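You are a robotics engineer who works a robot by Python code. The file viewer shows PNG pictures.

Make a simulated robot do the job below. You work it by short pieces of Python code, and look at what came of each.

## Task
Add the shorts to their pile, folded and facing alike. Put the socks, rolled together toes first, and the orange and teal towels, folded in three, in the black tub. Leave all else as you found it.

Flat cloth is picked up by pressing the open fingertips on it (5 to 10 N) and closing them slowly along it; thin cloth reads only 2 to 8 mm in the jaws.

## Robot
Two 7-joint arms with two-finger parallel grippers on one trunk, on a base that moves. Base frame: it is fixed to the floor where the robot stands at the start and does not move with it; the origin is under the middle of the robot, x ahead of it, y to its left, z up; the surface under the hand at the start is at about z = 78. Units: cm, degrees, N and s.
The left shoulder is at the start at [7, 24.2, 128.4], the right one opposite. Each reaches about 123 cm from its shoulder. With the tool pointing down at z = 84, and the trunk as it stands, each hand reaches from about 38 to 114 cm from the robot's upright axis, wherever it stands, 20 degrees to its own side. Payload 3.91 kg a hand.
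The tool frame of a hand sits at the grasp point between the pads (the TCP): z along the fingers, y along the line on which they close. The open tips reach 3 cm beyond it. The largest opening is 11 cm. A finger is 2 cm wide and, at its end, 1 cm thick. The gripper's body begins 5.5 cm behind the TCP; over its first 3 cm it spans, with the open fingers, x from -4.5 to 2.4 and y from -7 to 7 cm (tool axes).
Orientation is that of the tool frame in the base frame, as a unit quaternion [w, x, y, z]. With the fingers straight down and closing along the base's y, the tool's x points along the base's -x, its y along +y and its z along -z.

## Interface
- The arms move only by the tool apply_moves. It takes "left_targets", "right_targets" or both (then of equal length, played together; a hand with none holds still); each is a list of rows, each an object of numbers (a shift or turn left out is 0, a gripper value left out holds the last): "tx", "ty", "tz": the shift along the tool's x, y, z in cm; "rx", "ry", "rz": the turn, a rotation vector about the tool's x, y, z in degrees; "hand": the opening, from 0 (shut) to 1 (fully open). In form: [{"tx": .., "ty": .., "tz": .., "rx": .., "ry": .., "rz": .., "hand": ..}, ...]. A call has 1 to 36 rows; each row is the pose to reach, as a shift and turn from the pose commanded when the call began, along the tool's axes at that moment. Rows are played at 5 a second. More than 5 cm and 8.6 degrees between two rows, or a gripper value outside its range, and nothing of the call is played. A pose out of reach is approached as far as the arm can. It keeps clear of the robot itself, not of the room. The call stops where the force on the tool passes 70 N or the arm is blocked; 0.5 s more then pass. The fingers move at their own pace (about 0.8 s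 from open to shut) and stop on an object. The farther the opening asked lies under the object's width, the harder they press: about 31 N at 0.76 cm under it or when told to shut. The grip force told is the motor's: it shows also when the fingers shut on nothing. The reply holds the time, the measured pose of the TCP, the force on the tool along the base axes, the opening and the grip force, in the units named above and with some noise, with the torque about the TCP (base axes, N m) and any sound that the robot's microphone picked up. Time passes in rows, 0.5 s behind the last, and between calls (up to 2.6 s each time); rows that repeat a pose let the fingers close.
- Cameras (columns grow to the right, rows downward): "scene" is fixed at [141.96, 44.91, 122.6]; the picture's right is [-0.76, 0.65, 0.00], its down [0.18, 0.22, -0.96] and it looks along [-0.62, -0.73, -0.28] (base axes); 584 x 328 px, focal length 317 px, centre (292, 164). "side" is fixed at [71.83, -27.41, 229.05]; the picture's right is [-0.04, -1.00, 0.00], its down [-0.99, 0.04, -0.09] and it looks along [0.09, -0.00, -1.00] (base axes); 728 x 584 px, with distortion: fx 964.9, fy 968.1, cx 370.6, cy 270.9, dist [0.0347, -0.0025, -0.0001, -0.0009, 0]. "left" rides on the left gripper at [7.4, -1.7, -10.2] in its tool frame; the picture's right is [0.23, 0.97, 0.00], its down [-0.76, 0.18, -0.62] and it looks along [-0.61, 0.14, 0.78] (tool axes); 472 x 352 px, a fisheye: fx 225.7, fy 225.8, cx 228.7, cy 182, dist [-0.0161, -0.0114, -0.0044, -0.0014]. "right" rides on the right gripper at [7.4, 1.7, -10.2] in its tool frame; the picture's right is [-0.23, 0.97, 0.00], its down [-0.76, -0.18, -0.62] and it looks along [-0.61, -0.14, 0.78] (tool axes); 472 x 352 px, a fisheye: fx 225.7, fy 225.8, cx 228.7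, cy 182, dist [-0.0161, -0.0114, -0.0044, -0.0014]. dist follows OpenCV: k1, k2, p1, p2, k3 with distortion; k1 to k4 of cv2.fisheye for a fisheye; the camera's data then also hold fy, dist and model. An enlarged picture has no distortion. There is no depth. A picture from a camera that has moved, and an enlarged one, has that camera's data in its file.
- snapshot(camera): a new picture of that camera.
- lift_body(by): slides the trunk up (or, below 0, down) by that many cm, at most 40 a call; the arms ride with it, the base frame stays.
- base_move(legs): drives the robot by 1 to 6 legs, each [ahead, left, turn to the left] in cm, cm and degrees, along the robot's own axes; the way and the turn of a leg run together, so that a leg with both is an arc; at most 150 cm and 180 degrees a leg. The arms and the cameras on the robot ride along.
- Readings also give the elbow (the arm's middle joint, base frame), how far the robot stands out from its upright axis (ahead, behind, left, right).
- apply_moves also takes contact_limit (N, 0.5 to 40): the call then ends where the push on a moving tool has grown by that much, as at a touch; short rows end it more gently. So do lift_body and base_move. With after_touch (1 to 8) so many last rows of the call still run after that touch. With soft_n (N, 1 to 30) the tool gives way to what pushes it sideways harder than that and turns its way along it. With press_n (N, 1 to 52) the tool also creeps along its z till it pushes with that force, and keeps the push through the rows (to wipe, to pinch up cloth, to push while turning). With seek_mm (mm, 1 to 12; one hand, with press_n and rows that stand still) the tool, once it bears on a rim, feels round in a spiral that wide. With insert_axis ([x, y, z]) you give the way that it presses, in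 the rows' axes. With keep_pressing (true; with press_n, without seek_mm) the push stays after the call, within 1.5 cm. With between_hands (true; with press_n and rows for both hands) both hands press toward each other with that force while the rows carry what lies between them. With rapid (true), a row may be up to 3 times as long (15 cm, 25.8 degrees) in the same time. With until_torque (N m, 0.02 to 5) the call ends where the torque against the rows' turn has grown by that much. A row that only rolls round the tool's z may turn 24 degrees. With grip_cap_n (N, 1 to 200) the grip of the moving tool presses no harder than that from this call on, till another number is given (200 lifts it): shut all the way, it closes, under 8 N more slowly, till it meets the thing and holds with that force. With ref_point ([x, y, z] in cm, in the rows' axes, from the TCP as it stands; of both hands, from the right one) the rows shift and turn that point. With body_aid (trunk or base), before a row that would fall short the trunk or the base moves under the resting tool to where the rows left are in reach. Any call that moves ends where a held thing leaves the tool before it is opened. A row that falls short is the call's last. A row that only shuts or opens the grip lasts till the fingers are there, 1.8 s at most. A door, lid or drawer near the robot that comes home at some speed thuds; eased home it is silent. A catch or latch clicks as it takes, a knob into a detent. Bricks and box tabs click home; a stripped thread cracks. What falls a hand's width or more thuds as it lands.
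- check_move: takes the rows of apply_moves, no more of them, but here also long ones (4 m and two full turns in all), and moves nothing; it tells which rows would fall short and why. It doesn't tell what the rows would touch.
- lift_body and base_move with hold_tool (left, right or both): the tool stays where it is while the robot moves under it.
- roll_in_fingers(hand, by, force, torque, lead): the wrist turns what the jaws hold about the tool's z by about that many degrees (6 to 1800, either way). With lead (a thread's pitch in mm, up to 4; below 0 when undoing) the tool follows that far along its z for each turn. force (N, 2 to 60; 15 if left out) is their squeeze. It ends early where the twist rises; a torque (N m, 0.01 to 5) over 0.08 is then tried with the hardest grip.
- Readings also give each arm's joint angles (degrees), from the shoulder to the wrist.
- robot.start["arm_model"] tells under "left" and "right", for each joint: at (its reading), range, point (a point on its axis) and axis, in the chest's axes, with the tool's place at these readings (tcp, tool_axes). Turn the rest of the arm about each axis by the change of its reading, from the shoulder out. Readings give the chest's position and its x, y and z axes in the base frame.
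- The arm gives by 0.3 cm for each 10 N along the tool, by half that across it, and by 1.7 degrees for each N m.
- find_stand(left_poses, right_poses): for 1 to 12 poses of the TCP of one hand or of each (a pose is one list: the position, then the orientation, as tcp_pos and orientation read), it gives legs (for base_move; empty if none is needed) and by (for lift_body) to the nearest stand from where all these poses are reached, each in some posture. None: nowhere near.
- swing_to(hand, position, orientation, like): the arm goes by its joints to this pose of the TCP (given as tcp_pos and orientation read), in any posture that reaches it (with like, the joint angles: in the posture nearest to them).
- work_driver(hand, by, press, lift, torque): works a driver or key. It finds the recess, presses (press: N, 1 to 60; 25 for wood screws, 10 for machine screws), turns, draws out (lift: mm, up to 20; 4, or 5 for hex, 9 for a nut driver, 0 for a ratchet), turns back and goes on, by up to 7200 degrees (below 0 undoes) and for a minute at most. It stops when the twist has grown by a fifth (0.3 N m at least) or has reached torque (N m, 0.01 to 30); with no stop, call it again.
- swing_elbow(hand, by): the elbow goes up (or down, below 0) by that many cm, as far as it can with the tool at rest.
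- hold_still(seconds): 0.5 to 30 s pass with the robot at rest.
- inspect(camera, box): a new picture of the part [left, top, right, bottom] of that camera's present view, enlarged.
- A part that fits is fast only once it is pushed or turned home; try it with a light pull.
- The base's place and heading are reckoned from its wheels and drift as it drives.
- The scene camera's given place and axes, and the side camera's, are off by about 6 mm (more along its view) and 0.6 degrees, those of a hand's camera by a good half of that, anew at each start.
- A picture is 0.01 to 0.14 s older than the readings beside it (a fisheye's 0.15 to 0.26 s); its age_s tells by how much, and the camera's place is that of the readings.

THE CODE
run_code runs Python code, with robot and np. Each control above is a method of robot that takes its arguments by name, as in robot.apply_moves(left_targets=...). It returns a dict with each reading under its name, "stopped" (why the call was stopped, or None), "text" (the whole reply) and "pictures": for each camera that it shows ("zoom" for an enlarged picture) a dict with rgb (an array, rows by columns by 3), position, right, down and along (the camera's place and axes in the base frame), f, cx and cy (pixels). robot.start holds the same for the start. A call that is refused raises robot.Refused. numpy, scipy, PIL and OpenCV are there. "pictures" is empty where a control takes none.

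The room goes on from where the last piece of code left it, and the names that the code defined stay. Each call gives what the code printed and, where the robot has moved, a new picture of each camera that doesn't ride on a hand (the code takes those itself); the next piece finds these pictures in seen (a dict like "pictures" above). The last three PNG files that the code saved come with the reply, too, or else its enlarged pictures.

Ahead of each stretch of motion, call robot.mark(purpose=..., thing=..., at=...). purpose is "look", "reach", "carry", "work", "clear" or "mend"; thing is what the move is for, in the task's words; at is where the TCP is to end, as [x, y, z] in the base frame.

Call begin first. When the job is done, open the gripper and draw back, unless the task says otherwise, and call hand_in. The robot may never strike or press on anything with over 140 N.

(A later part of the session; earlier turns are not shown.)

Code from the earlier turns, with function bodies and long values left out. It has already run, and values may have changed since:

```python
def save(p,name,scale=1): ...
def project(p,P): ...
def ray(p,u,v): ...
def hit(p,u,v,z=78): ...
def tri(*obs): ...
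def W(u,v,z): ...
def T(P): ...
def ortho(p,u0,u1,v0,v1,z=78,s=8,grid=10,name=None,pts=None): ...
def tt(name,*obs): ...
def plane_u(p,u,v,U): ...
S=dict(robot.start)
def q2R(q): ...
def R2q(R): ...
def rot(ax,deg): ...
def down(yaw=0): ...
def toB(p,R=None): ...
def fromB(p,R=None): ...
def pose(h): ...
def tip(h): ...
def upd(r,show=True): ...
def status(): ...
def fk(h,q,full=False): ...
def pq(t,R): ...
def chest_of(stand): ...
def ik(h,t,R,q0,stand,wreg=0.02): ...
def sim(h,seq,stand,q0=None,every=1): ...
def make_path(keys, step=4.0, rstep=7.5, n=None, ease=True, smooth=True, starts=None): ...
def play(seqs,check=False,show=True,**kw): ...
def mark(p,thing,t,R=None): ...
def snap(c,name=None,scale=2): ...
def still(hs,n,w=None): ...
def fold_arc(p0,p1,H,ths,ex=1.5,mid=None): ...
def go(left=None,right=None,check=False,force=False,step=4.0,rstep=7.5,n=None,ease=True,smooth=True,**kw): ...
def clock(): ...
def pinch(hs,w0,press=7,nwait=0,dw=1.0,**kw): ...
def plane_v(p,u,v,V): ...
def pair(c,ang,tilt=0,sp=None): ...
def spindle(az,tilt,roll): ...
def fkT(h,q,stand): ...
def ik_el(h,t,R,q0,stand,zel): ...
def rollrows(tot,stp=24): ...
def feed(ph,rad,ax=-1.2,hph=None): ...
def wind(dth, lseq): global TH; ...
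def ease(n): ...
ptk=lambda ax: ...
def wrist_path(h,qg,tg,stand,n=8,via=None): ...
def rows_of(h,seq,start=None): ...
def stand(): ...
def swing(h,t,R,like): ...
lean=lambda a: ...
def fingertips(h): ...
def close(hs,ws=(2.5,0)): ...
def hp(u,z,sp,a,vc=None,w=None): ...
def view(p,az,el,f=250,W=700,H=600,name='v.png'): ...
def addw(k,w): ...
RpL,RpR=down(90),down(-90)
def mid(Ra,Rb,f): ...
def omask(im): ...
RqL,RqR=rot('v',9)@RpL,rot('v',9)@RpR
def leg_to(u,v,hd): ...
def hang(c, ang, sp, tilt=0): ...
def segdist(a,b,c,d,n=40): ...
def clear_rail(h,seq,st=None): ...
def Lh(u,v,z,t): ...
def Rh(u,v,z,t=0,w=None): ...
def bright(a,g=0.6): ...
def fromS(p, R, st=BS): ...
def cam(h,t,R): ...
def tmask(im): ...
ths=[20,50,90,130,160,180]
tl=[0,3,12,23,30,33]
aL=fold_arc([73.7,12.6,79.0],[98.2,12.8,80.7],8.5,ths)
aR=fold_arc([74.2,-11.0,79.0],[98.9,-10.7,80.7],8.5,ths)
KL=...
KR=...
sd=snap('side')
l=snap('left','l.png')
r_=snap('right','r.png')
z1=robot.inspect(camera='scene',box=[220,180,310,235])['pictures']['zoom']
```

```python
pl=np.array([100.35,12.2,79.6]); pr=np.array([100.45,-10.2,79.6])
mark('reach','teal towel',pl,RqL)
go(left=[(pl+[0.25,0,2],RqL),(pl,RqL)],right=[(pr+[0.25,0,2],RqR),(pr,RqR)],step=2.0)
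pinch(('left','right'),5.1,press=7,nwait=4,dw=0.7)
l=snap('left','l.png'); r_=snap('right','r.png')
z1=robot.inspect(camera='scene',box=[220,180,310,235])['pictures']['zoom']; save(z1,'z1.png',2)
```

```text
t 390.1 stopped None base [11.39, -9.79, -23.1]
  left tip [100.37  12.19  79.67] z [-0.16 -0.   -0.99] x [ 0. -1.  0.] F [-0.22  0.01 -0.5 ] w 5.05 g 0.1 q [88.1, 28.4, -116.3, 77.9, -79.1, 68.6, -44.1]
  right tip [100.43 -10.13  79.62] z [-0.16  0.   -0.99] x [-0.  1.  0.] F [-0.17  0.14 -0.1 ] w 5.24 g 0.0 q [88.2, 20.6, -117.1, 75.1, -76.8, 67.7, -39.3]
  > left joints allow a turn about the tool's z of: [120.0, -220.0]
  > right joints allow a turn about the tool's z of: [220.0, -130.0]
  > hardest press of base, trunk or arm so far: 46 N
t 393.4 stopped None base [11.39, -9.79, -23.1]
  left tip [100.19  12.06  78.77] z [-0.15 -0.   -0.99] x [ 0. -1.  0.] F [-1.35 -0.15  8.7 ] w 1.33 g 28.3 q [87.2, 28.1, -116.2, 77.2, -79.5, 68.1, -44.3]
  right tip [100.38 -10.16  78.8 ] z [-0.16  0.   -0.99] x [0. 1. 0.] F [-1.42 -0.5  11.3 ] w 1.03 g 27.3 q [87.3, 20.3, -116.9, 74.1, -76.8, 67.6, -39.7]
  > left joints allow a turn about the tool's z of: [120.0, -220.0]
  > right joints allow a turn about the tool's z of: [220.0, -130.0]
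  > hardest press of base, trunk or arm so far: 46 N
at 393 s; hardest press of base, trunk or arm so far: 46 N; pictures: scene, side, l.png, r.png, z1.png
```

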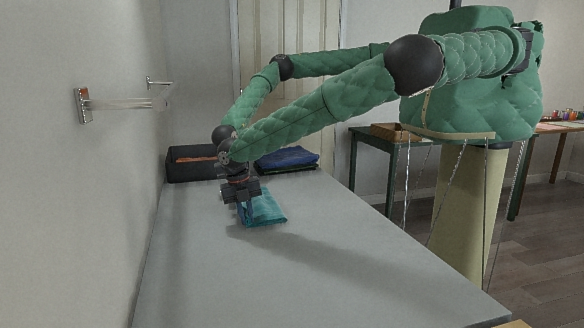

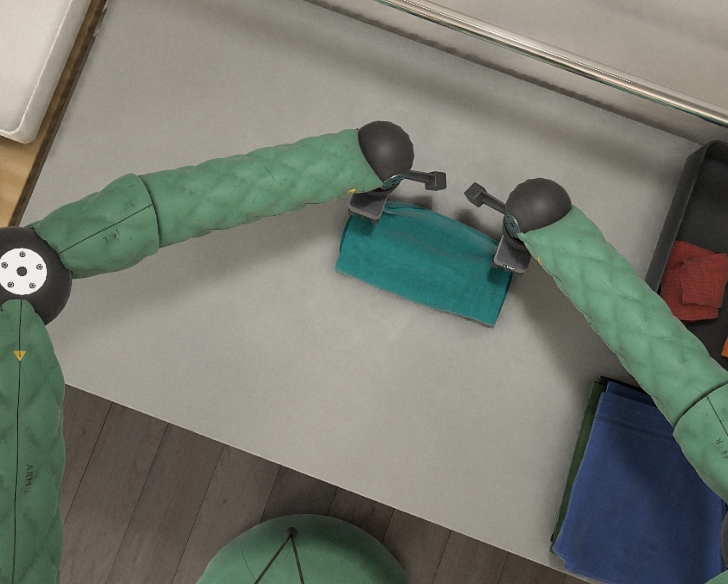

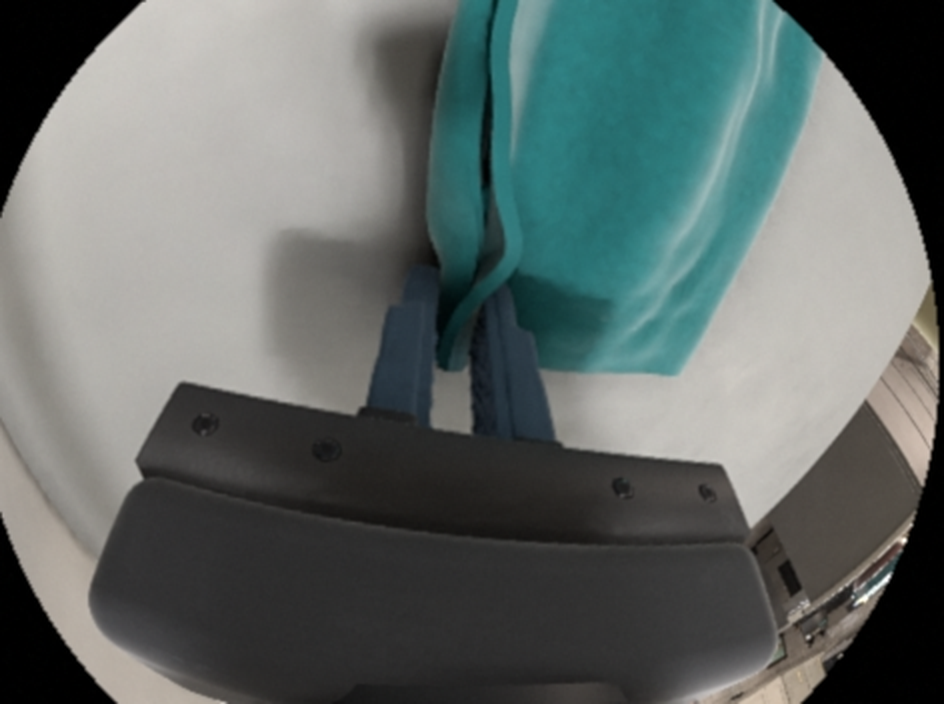

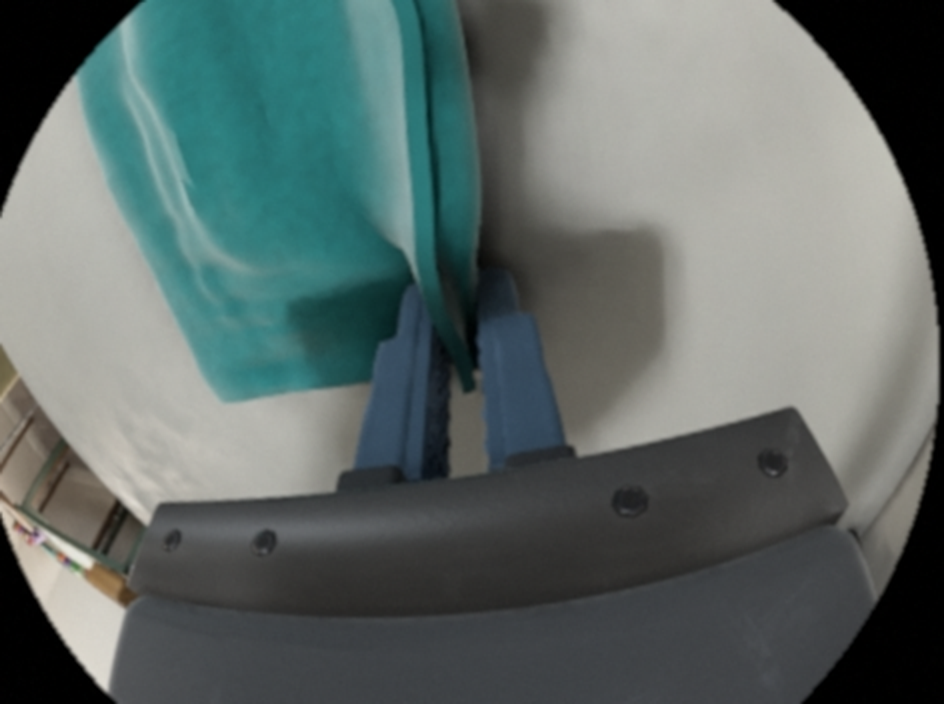

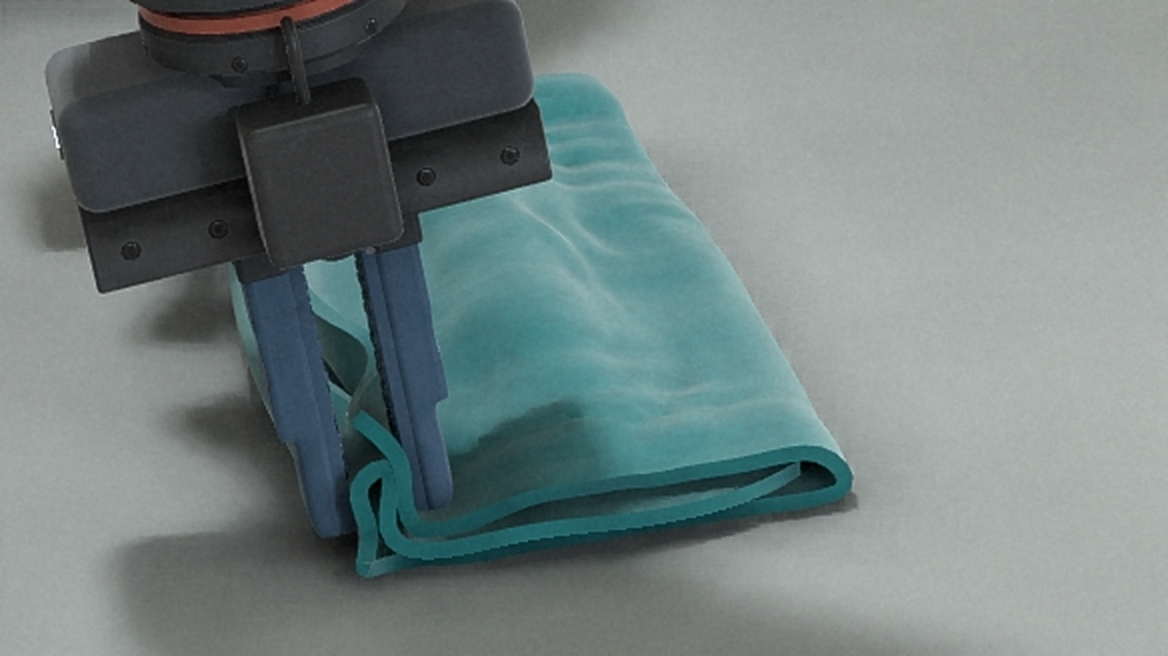

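```python
KL=[([99.4,12.1,82.5],rot('v',7)@RpL),([95,12.1,91],rot('v',3)@RpL),([92.5,12.1,104.2],RpL)]
KR=[([99.5,-10.2,82.5],rot('v',7)@RpR),([95,-10.2,91],rot('v',3)@RpR),([92.5,-10.2,104.2],RpR)]
mark('carry','teal towel',[120,-58,82],rot('z',-90)@RpL)
go(left=KL,right=KR,step=2.2)
z1=robot.inspect(camera='scene',box=[200,100,340,205])['pictures']['zoom']; save(z1,'z1.png',2)
ok=S['left_grip_width']>0.75 and S['right_grip_width']>0.75
print(ok,leg_to(22,-35,-18))
```

```text
t 396.9 stopped None base [11.39, -9.79, -23.1]
  left tip [ 92.5   12.08 103.77] z [-0.    0.01 -1.  ] x [-0.   -1.   -0.01] F [-0.12  0.28 -0.3 ] w 1.22 g 24.5 q [106.1, 39.3, -113.1, 103.3, -81.1, 75.2, -30.1]
  right tip [ 92.22 -10.14 103.7 ] z [ 0.01  0.   -1.  ] x [-0.  1.  0.] F [-0.03  0.32 -0.2 ] w 0.84 g 22.1 q [107.1, 30.4, -114.2, 101.6, -79.0, 72.0, -23.1]
  > left joints allow a turn about the tool's z of: [140.0, -210.0]
  > right joints allow a turn about the tool's z of: [210.0, -140.0]
  > hardest press of base, trunk or arm so far: 46 N
True [12.3, -29.1, -18.3]
at 397 s; hardest press of base, trunk or arm so far: 46 N; pictures: scene, side, z1.png
```

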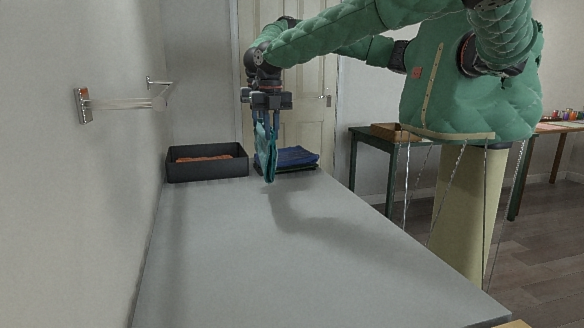

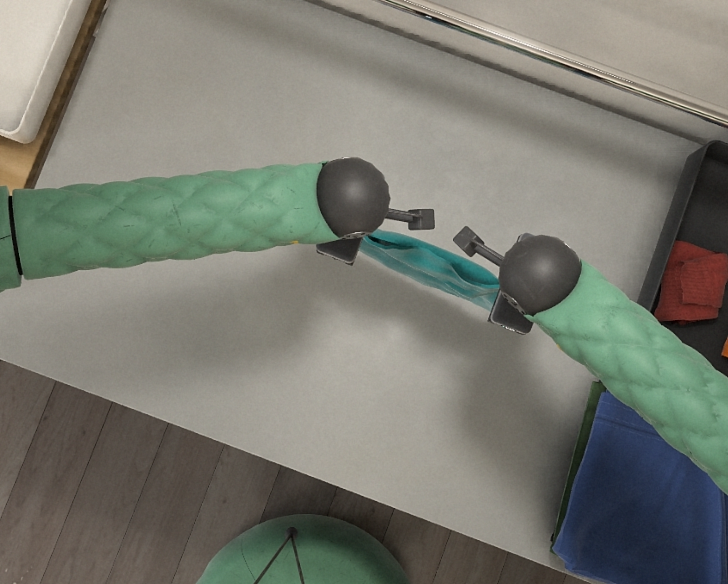

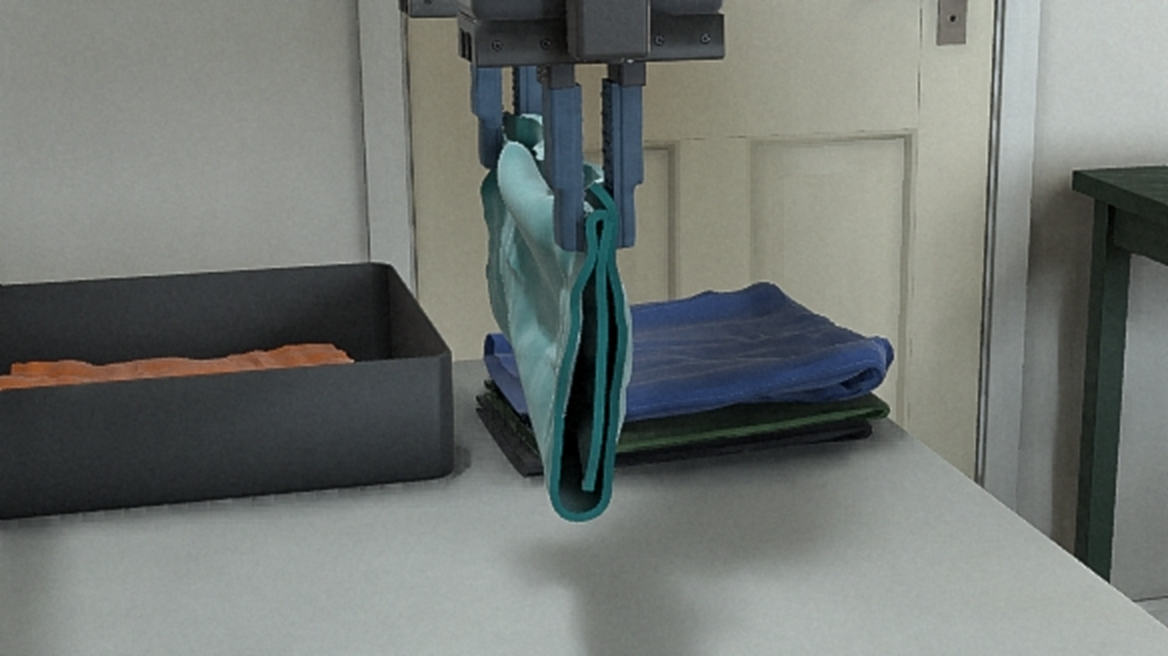

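```python
r=upd(robot.base_move(legs=[leg_to(22,-35,-18)])); print(stand())
l=snap('left','l.png'); r_=snap('right','r.png')
save(bright(ortho(l,85,132,-70,-24,z=87.6,s=14)),'tmp.png')
ortho(l,85,132,-70,-24,z=87.6,s=14,grid=5,name='o2.png')
```

```text
t 401.4 stopped None base [5.83, -41.12, -41.5]
  left tip [101.05 -44.38 103.81] z [-0.  0. -1.] x [-0.31 -0.95 -0.  ] F [ 0.11 -0.5  -0.3 ] w 1.25 g 26.2 q [106.1, 39.4, -113.0, 103.4, -81.1, 75.0, -30.0]
  right tip [ 93.78 -65.4  103.73] z [ 0.01 -0.   -1.  ] x [ 0.32  0.95 -0.  ] F [ 0.06  0.35 -0.5 ] w 0.84 g 21.3 q [107.2, 30.4, -114.2, 101.7, -79.0, 72.0, -23.0]
  > hardest press of base, trunk or arm so far: 46 N
(np.float64(21.681230730639786), np.float64(-35.422698005724534), -18.1, 128.11)
at 402 s; hardest press of base, trunk or arm so far: 46 N; pictures: scene, side, r.png, tmp.png, o2.png
```

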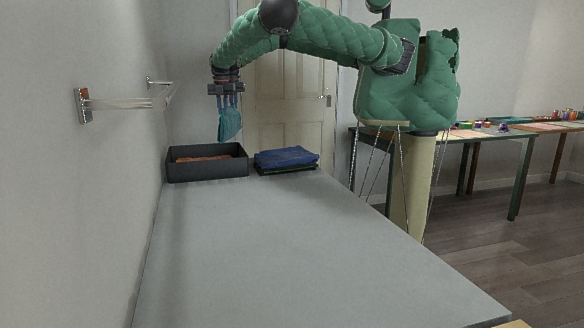

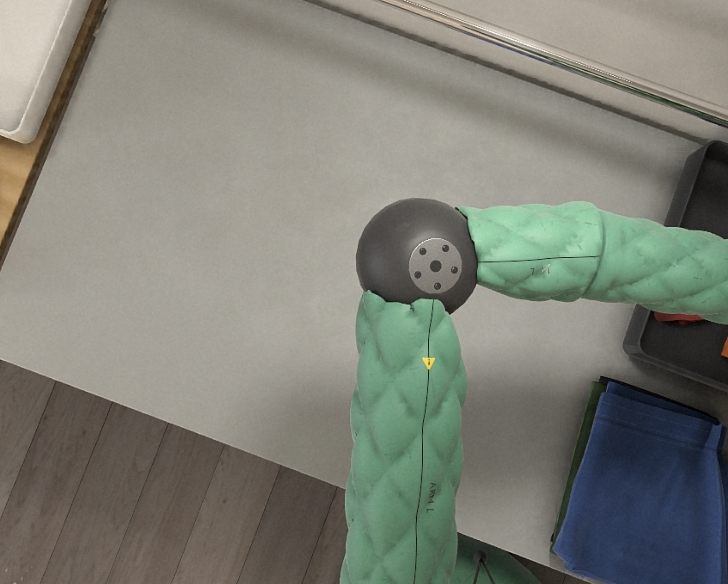

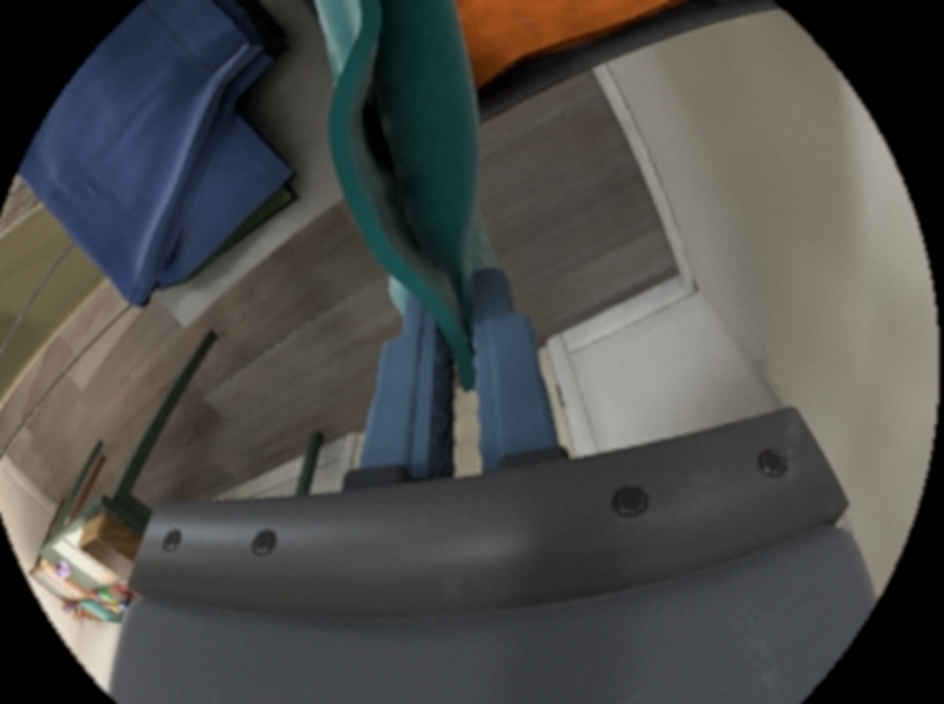

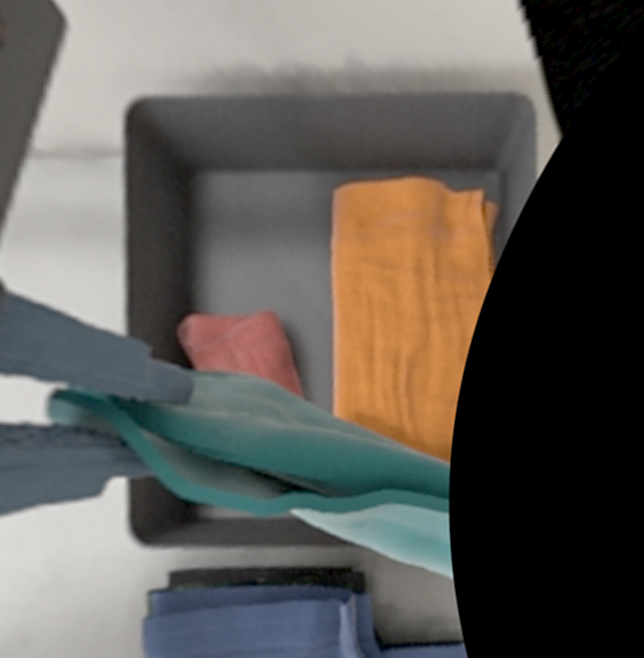

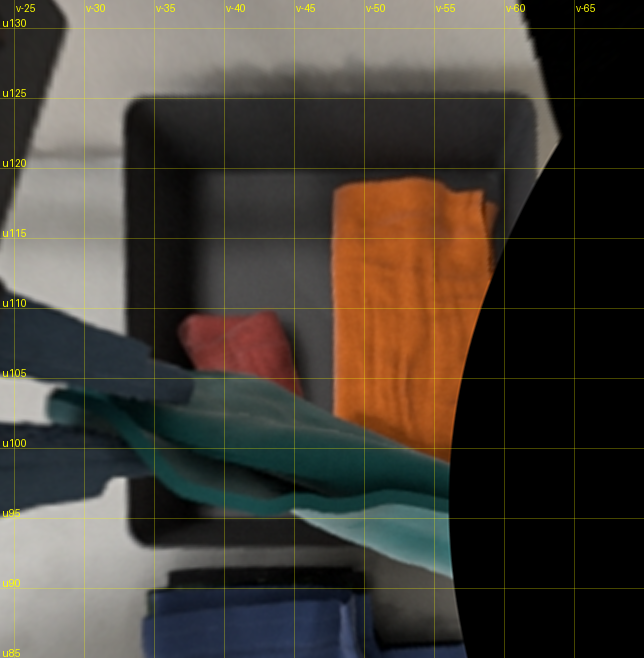

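```python
c0=(tip('left')+tip('right'))/2; SPD=np.linalg.norm(tip('left')-tip('right'))+0.05; print(c0,SPD)
d=tip('left')-tip('right'); a0=np.degrees(np.arctan2(-d[0],d[1]))
c2=np.array([109.7,-49.5,103])
k1=[hang(c0+(c2-c0)*np.array([f,f**2,f]),a0+(-90-a0)*f,SPD,20*f) for f in np.linspace(0,1,7)[1:]]
k2=[hang([109.8,-47.8,96],-90,SPD,23),hang([109.8,-49.3,91.8],-90,SPD,20),hang([109.8,-54.6,87.3],-90,SPD,10),hang([109.8,-58.3,82.2],-90,SPD,0)]
cr=clear_rail('left',[k[0] for k in k1+k2]); print(cr)
go(left=[k[0] for k in k1+k2],right=[k[1] for k in k1+k2],check=True)
assert min(cr)>10.5
go(left=[k[0] for k in k1],right=[k[1] for k in k1],step=2.5,rstep=6)
print(fromB(S['left_elbow']))
l=snap('left','l.png'); r_=snap('right','r.png')
z1=robot.inspect(camera='scene',box=[130,70,310,190])['pictures']['zoom']; save(z1,'z1.png',2)
```

```text
[ 97.41 -54.89 103.77] 22.292788940643703
[np.float64(16.5), np.float64(15.1), np.float64(14.4), np.float64(14.3), np.float64(14.8), np.float64(15.5), np.float64(12.4), np.float64(12.1), np.float64(13.5), np.float64(15.2)]
rows 18 every row is in reach
t 407.5 stopped None base [5.84, -41.1, -41.4]
  left tip [120.85 -49.43 103.03] z [ 0.    0.34 -0.94] x [-1. -0. -0.] F [-0.98  0.01 -0.8 ] w 1.25 g 25.9 q [99.4, 18.0, -113.5, 60.8, -83.3, 93.1, -122.1]
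  right tip [ 98.49 -49.5  103.02] z [-0.    0.34 -0.94] x [ 1. -0. -0.] F [ 0.72  0.09 -0.6 ] w 0.8 g 20.9 q [104.2, 20.8, -112.7, 94.2, -63.1, 56.8, 44.5]
  > left joints allow a turn about the tool's z of: [40.0, -300.0]
  > right joints allow a turn about the tool's z of: [160.0, -220.0]
  > hardest press of base, trunk or arm so far: 46 N
[ 89.55 -17.58 135.2 ]
at 408 s; hardest press of base, trunk or arm so far: 46 N; pictures: scene, side, l.png, r.png, z1.png
```

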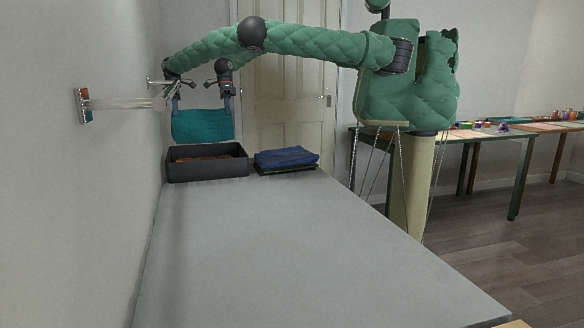

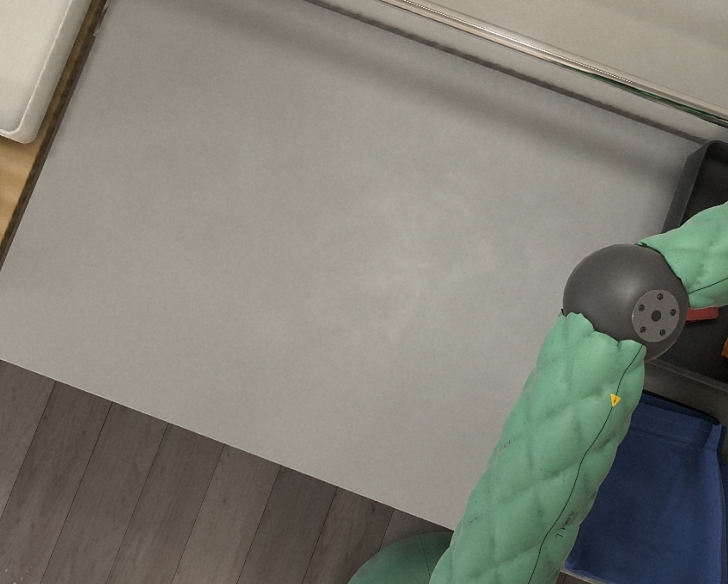

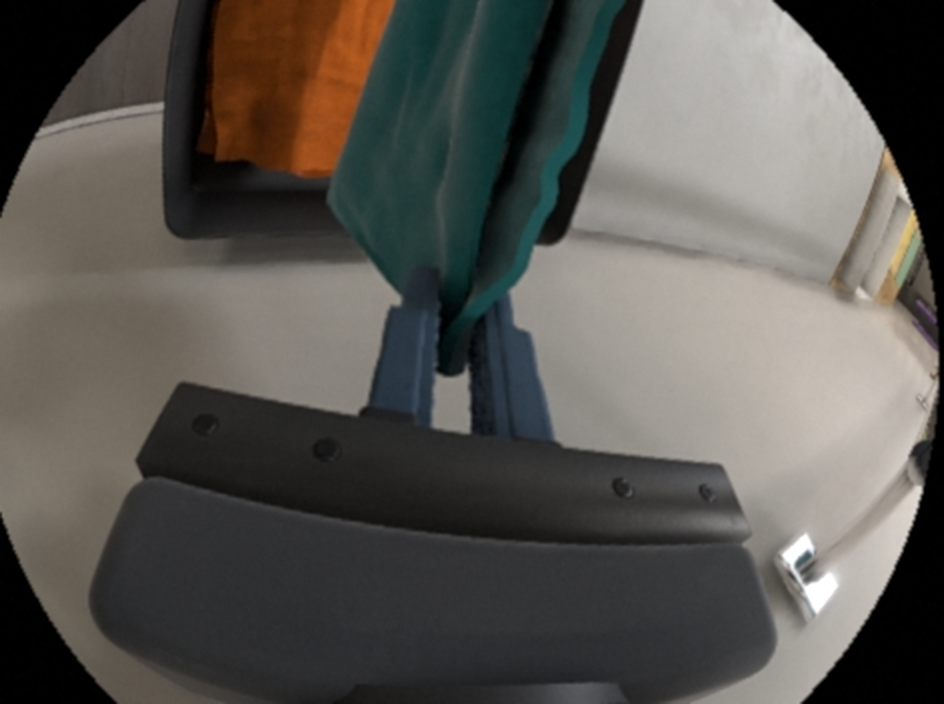

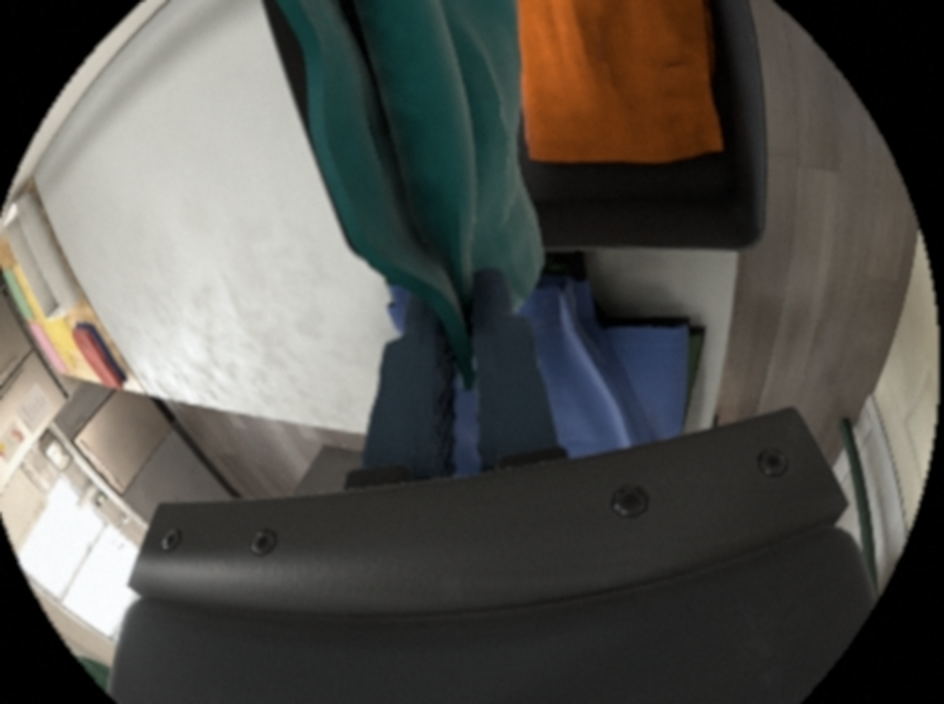

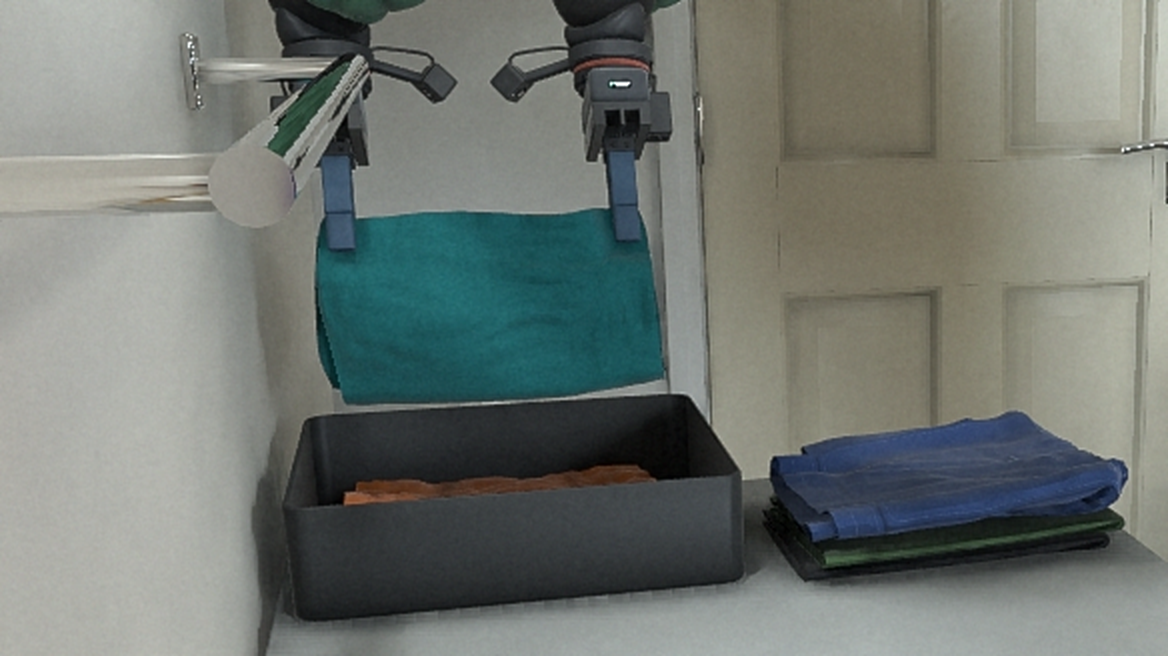

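```python
for nm,p,x,y,z in (('pk far',l,329,203,91.5),('pk near',r_,543,262,92.5),('or far',l,300,176,80.3),('or near',r_,620,162,80.3),('or near hem',r_,722,150,80.3),('or far hem',l,197,152,79.6),('wall',l,163,150,87.6),('wall',r_,765,170,87.6)):
    print(nm,T(hit(p,x/2,y/2,z)))
k2=[hang([110.0,-47.6,95.5],-90,SPD,23),hang([110.0,-49.2,91.4],-90,SPD,20),hang([110.0,-54.5,87.0],-90,SPD,10),hang([110.0,-58.0,82.2],-90,SPD,0)]
go(left=[k[0] for k in k2],right=[k[1] for k in k2],step=1.8)
l=snap('left','l.png'); r_=snap('right','r.png')
z1=robot.inspect(camera='scene',box=[140,100,280,190])['pictures']['zoom']; save(z1,'z1.png',2)
```

```text
pk far [122.17 -52.48  91.5 ]
pk near [ 94.11 -49.94  92.5 ]
or far [124.13 -53.57  80.3 ]
or near [ 96.43 -54.2   80.3 ]
or near hem [ 97.53 -62.29  80.3 ]
or far hem [122.22 -61.99  79.6 ]
wall [119.93 -62.75  87.6 ]
wall [ 98.23 -63.73  87.6 ]
t 413.1 stopped None base [5.84, -41.1, -41.4]
  left tip [121.12 -58.06  82.2 ] z [-0. -0. -1.] x [-1.  0.  0.] F [0.24 0.21 0.3 ] w 1.25 g 26.8 q [83.7, 14.1, -108.0, 50.6, -82.5, 70.6, -126.0]
  right tip [ 98.9  -58.03  82.27] z [ 0. -0. -1.] x [ 1. -0.  0.] F [0.16 0.39 0.1 ] w 0.76 g 20.1 q [97.3, 14.7, -126.6, 88.0, -81.2, 55.5, 50.6]
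  > left joints allow a turn about the tool's z of: [40.0, -300.0]
  > right joints allow a turn about the tool's z of: [130.0, -220.0]
  > hardest press of base, trunk or arm so far: 46 N
at 413 s; hardest press of base, trunk or arm so far: 46 N; pictures: scene, side, l.png, r.png, z1.png
```

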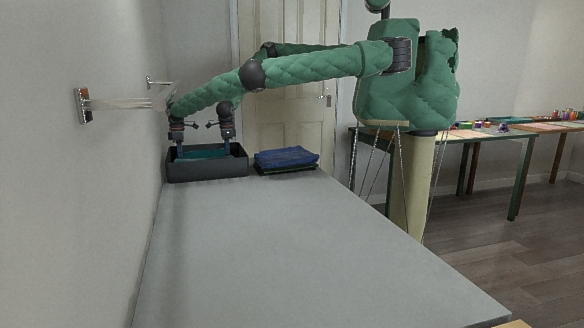

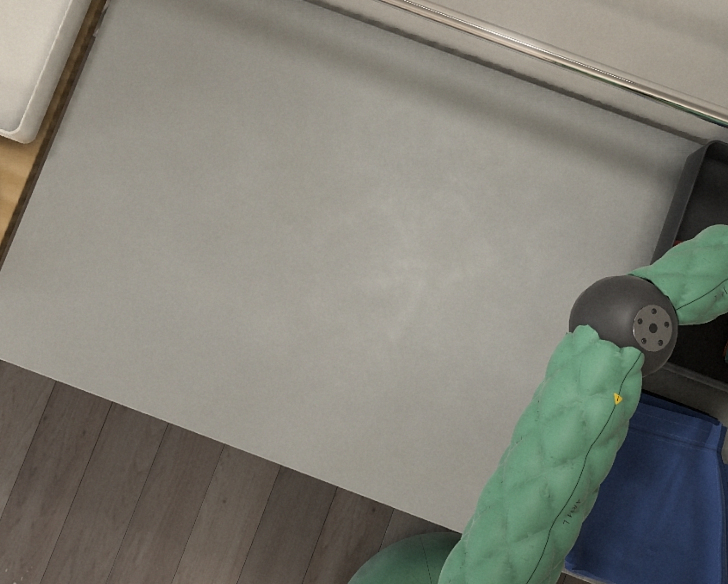

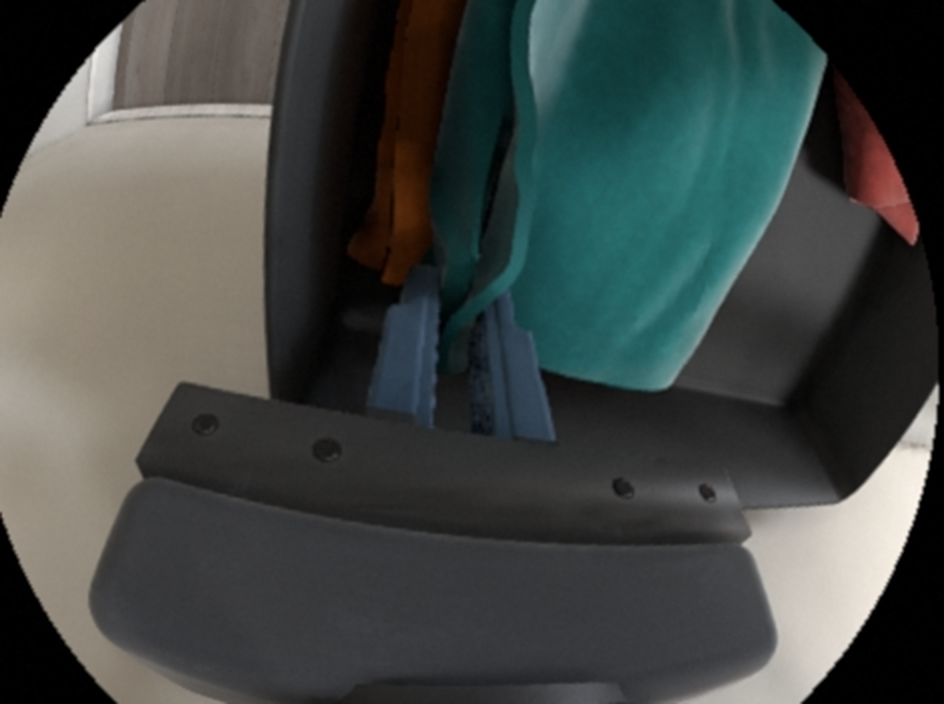

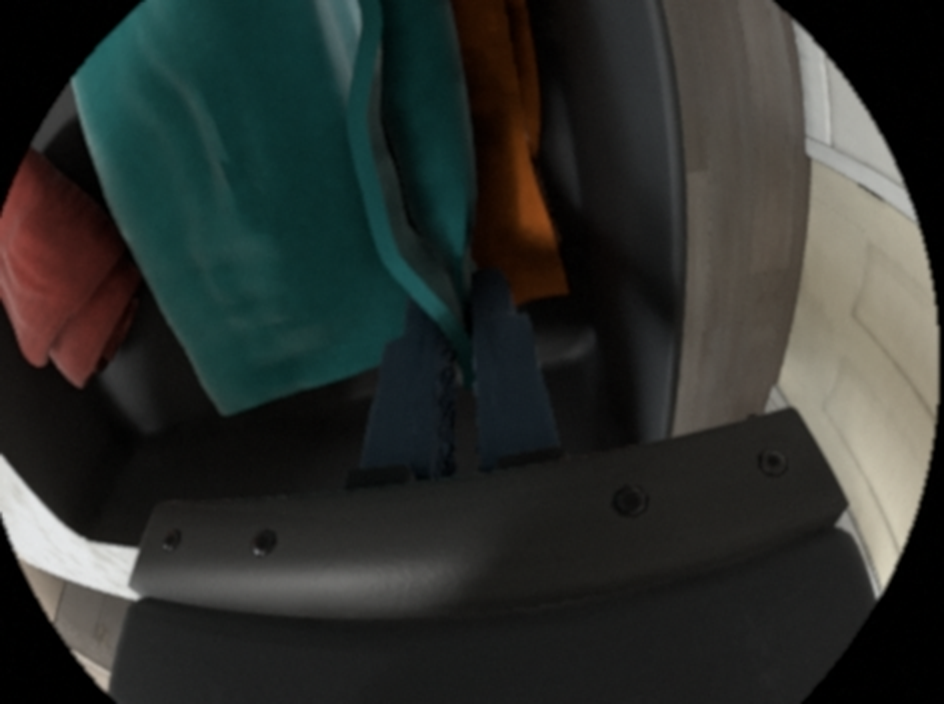

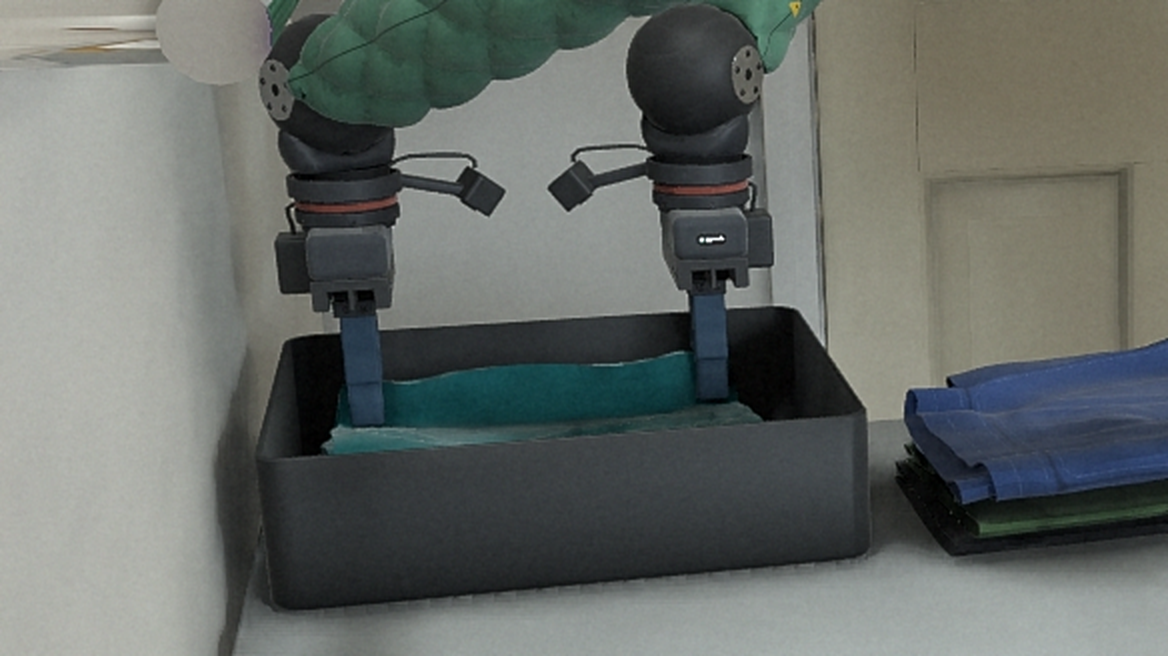

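```python
sq={'left':[],'right':[]}
for v,z,w in ((-57.7,82.3,3.5),(-57.3,82.4,5.4),(-57.3,82.4,5.4),(-57.3,82.5,5.4),(-57.3,83.3,5.4),(-57.3,84.8,5.4),(-57.3,86.8,5.4),(-57.3,88.8,5.4),(-57.3,90,5.4)):
    k=hang([110.0,v,z],-90,SPD,0); sq['left'].append(k[0]+(w,)); sq['right'].append(k[1]+(w,))
mark('clear','teal towel',*sq['left'][-1][:2])
play(sq)
l=snap('left','l.png'); r_=snap('right','r.png')
z1=robot.inspect(camera='scene',box=[140,100,280,190])['pictures']['zoom']; save(z1,'z1.png',2)
```

```text
t 415.6 stopped None base [5.84, -41.1, -41.4]
  left tip [121.15 -57.29  89.95] z [-0.01  0.   -1.  ] x [-1.    0.    0.01] F [0.5  0.11 0.4 ] w 5.4 g 0.0 q [88.3, 17.0, -106.6, 55.9, -81.8, 74.6, -124.0]
  right tip [ 98.86 -57.27  89.96] z [ 0.  0. -1.] x [ 1. -0.  0.] F [ 0.28  0.12 -0.5 ] w 5.43 g 0.1 q [102.2, 16.0, -124.1, 91.2, -77.9, 59.3, 50.5]
  > left joints allow a turn about the tool's z of: [40.0, -300.0]
  > right joints allow a turn about the tool's z of: [130.0, -220.0]
  > hardest press of base, trunk or arm so far: 46 N
at 416 s; hardest press of base, trunk or arm so far: 46 N; pictures: scene, side, l.png, r.png, z1.png
```

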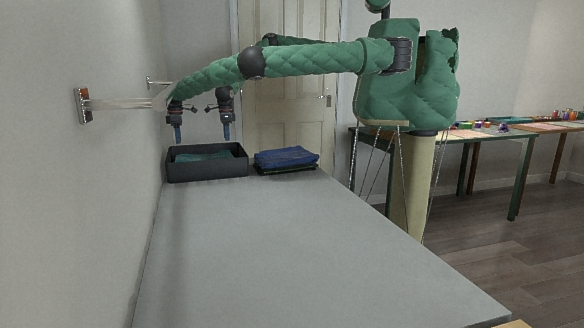

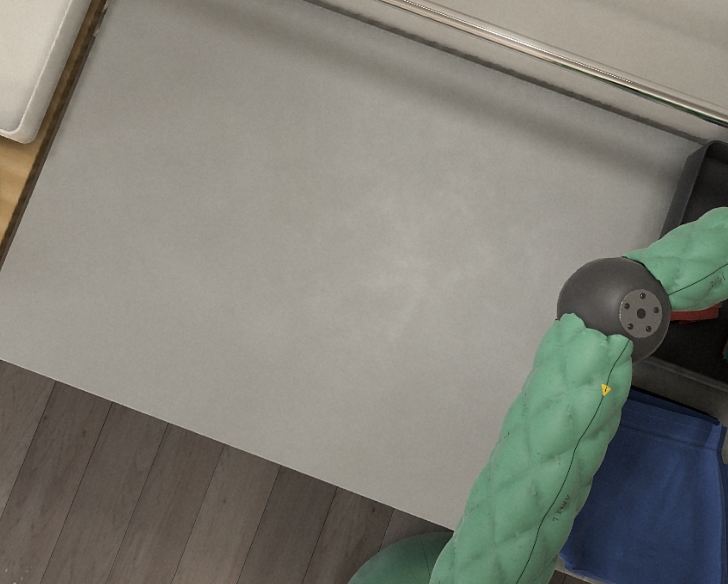

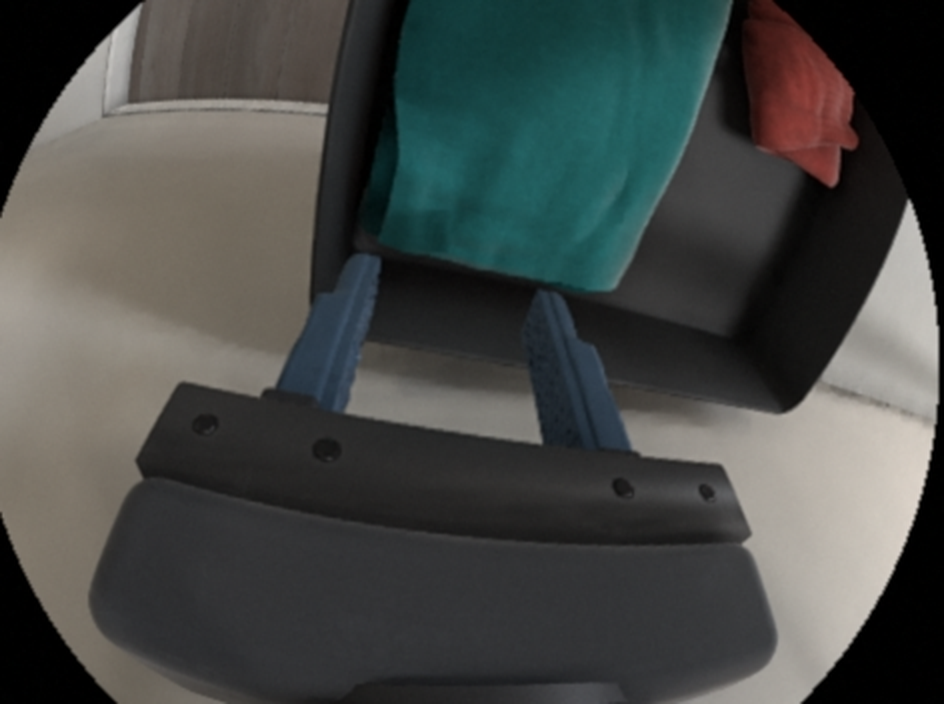

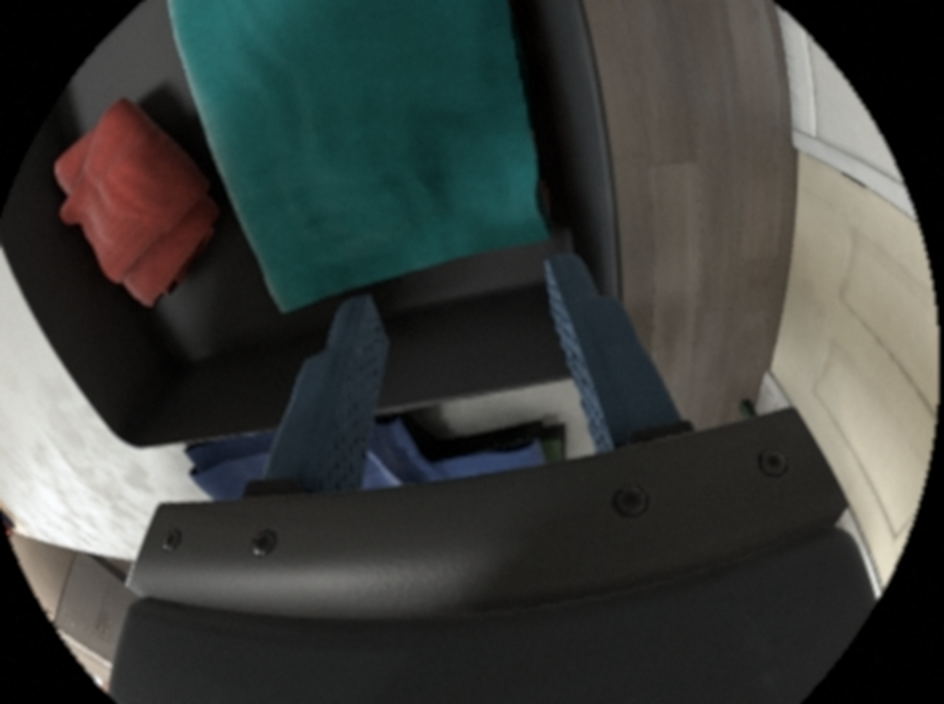

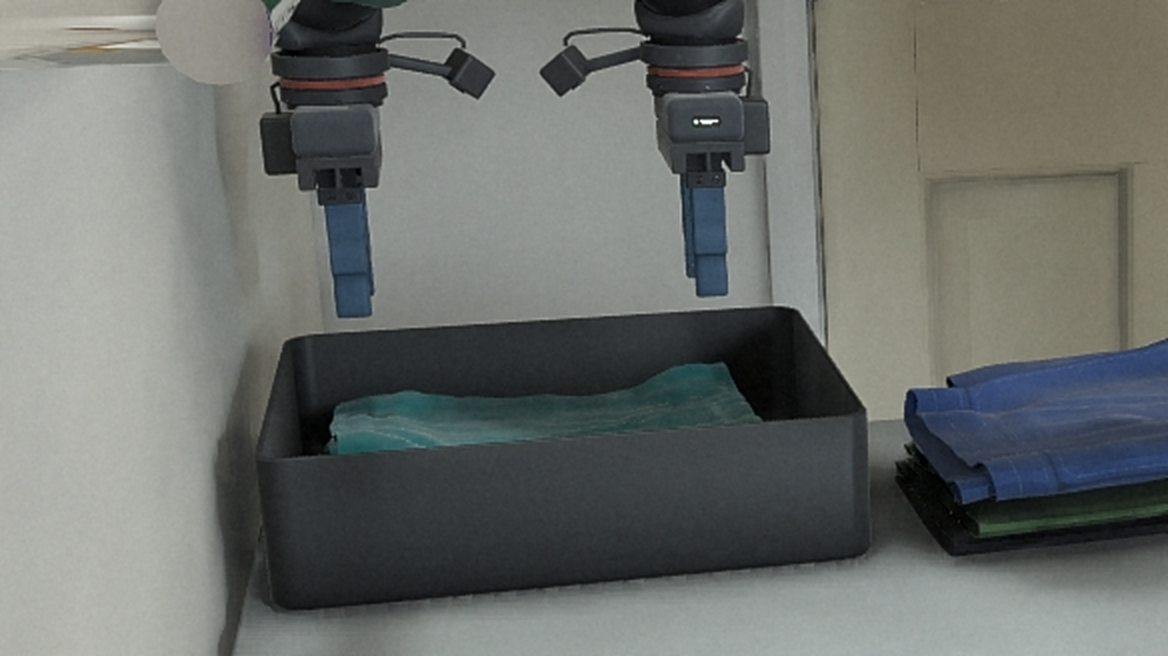

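```python
RL0,RR0=rot('z',-90)@RpL,rot('z',-90)@RpR
KL=[([119.5,-57.3,93.5],RL0,5.6),([110,-56,100],RL0,9),([95,-49,108],RL0,11)]
KR=[([96.5,-57.5,93.5],RR0,5.6),([86,-59,100],RR0,9),([70,-60,108],RR0,11)]
sq=make_path({'left':KL,'right':KR},step=3.5); cr=clear_rail('left',sq['left']); print(min(cr)); assert min(cr)>11
mark('clear','teal towel',*KL[-1][:2])
go(left=KL,right=KR,step=3.5)
l=snap('left','l.png'); r_=snap('right','r.png')
ortho(l,55,130,-70,-22,z=82,s=11,grid=10,name='o.png')
```

```text
12.1
t 419.3 stopped None base [5.84, -41.1, -41.4]
  left tip [ 94.82 -49.07 107.9 ] z [ 0. -0. -1.] x [-1.   -0.01 -0.  ] F [ 0.89 -0.05  0.  ] w 10.91 g 0.1 q [105.2, 37.0, -106.4, 108.2, -81.3, 79.3, -93.0]
  right tip [ 70.05 -59.99 108.09] z [-0.01  0.   -1.  ] x [ 1.    0.   -0.01] F [-0.17  0.14  0.  ] w 10.91 g 0.1 q [124.5, 35.5, -123.8, 133.4, -76.8, 63.3, 68.4]
  > left joints allow a turn about the tool's z of: [70.0, -280.0]
  > right joints allow a turn about the tool's z of: [110.0, -240.0]
  > hardest press of base, trunk or arm so far: 46 N
at 419 s; hardest press of base, trunk or arm so far: 46 N; pictures: scene, side, l.png, r.png, o.png
```

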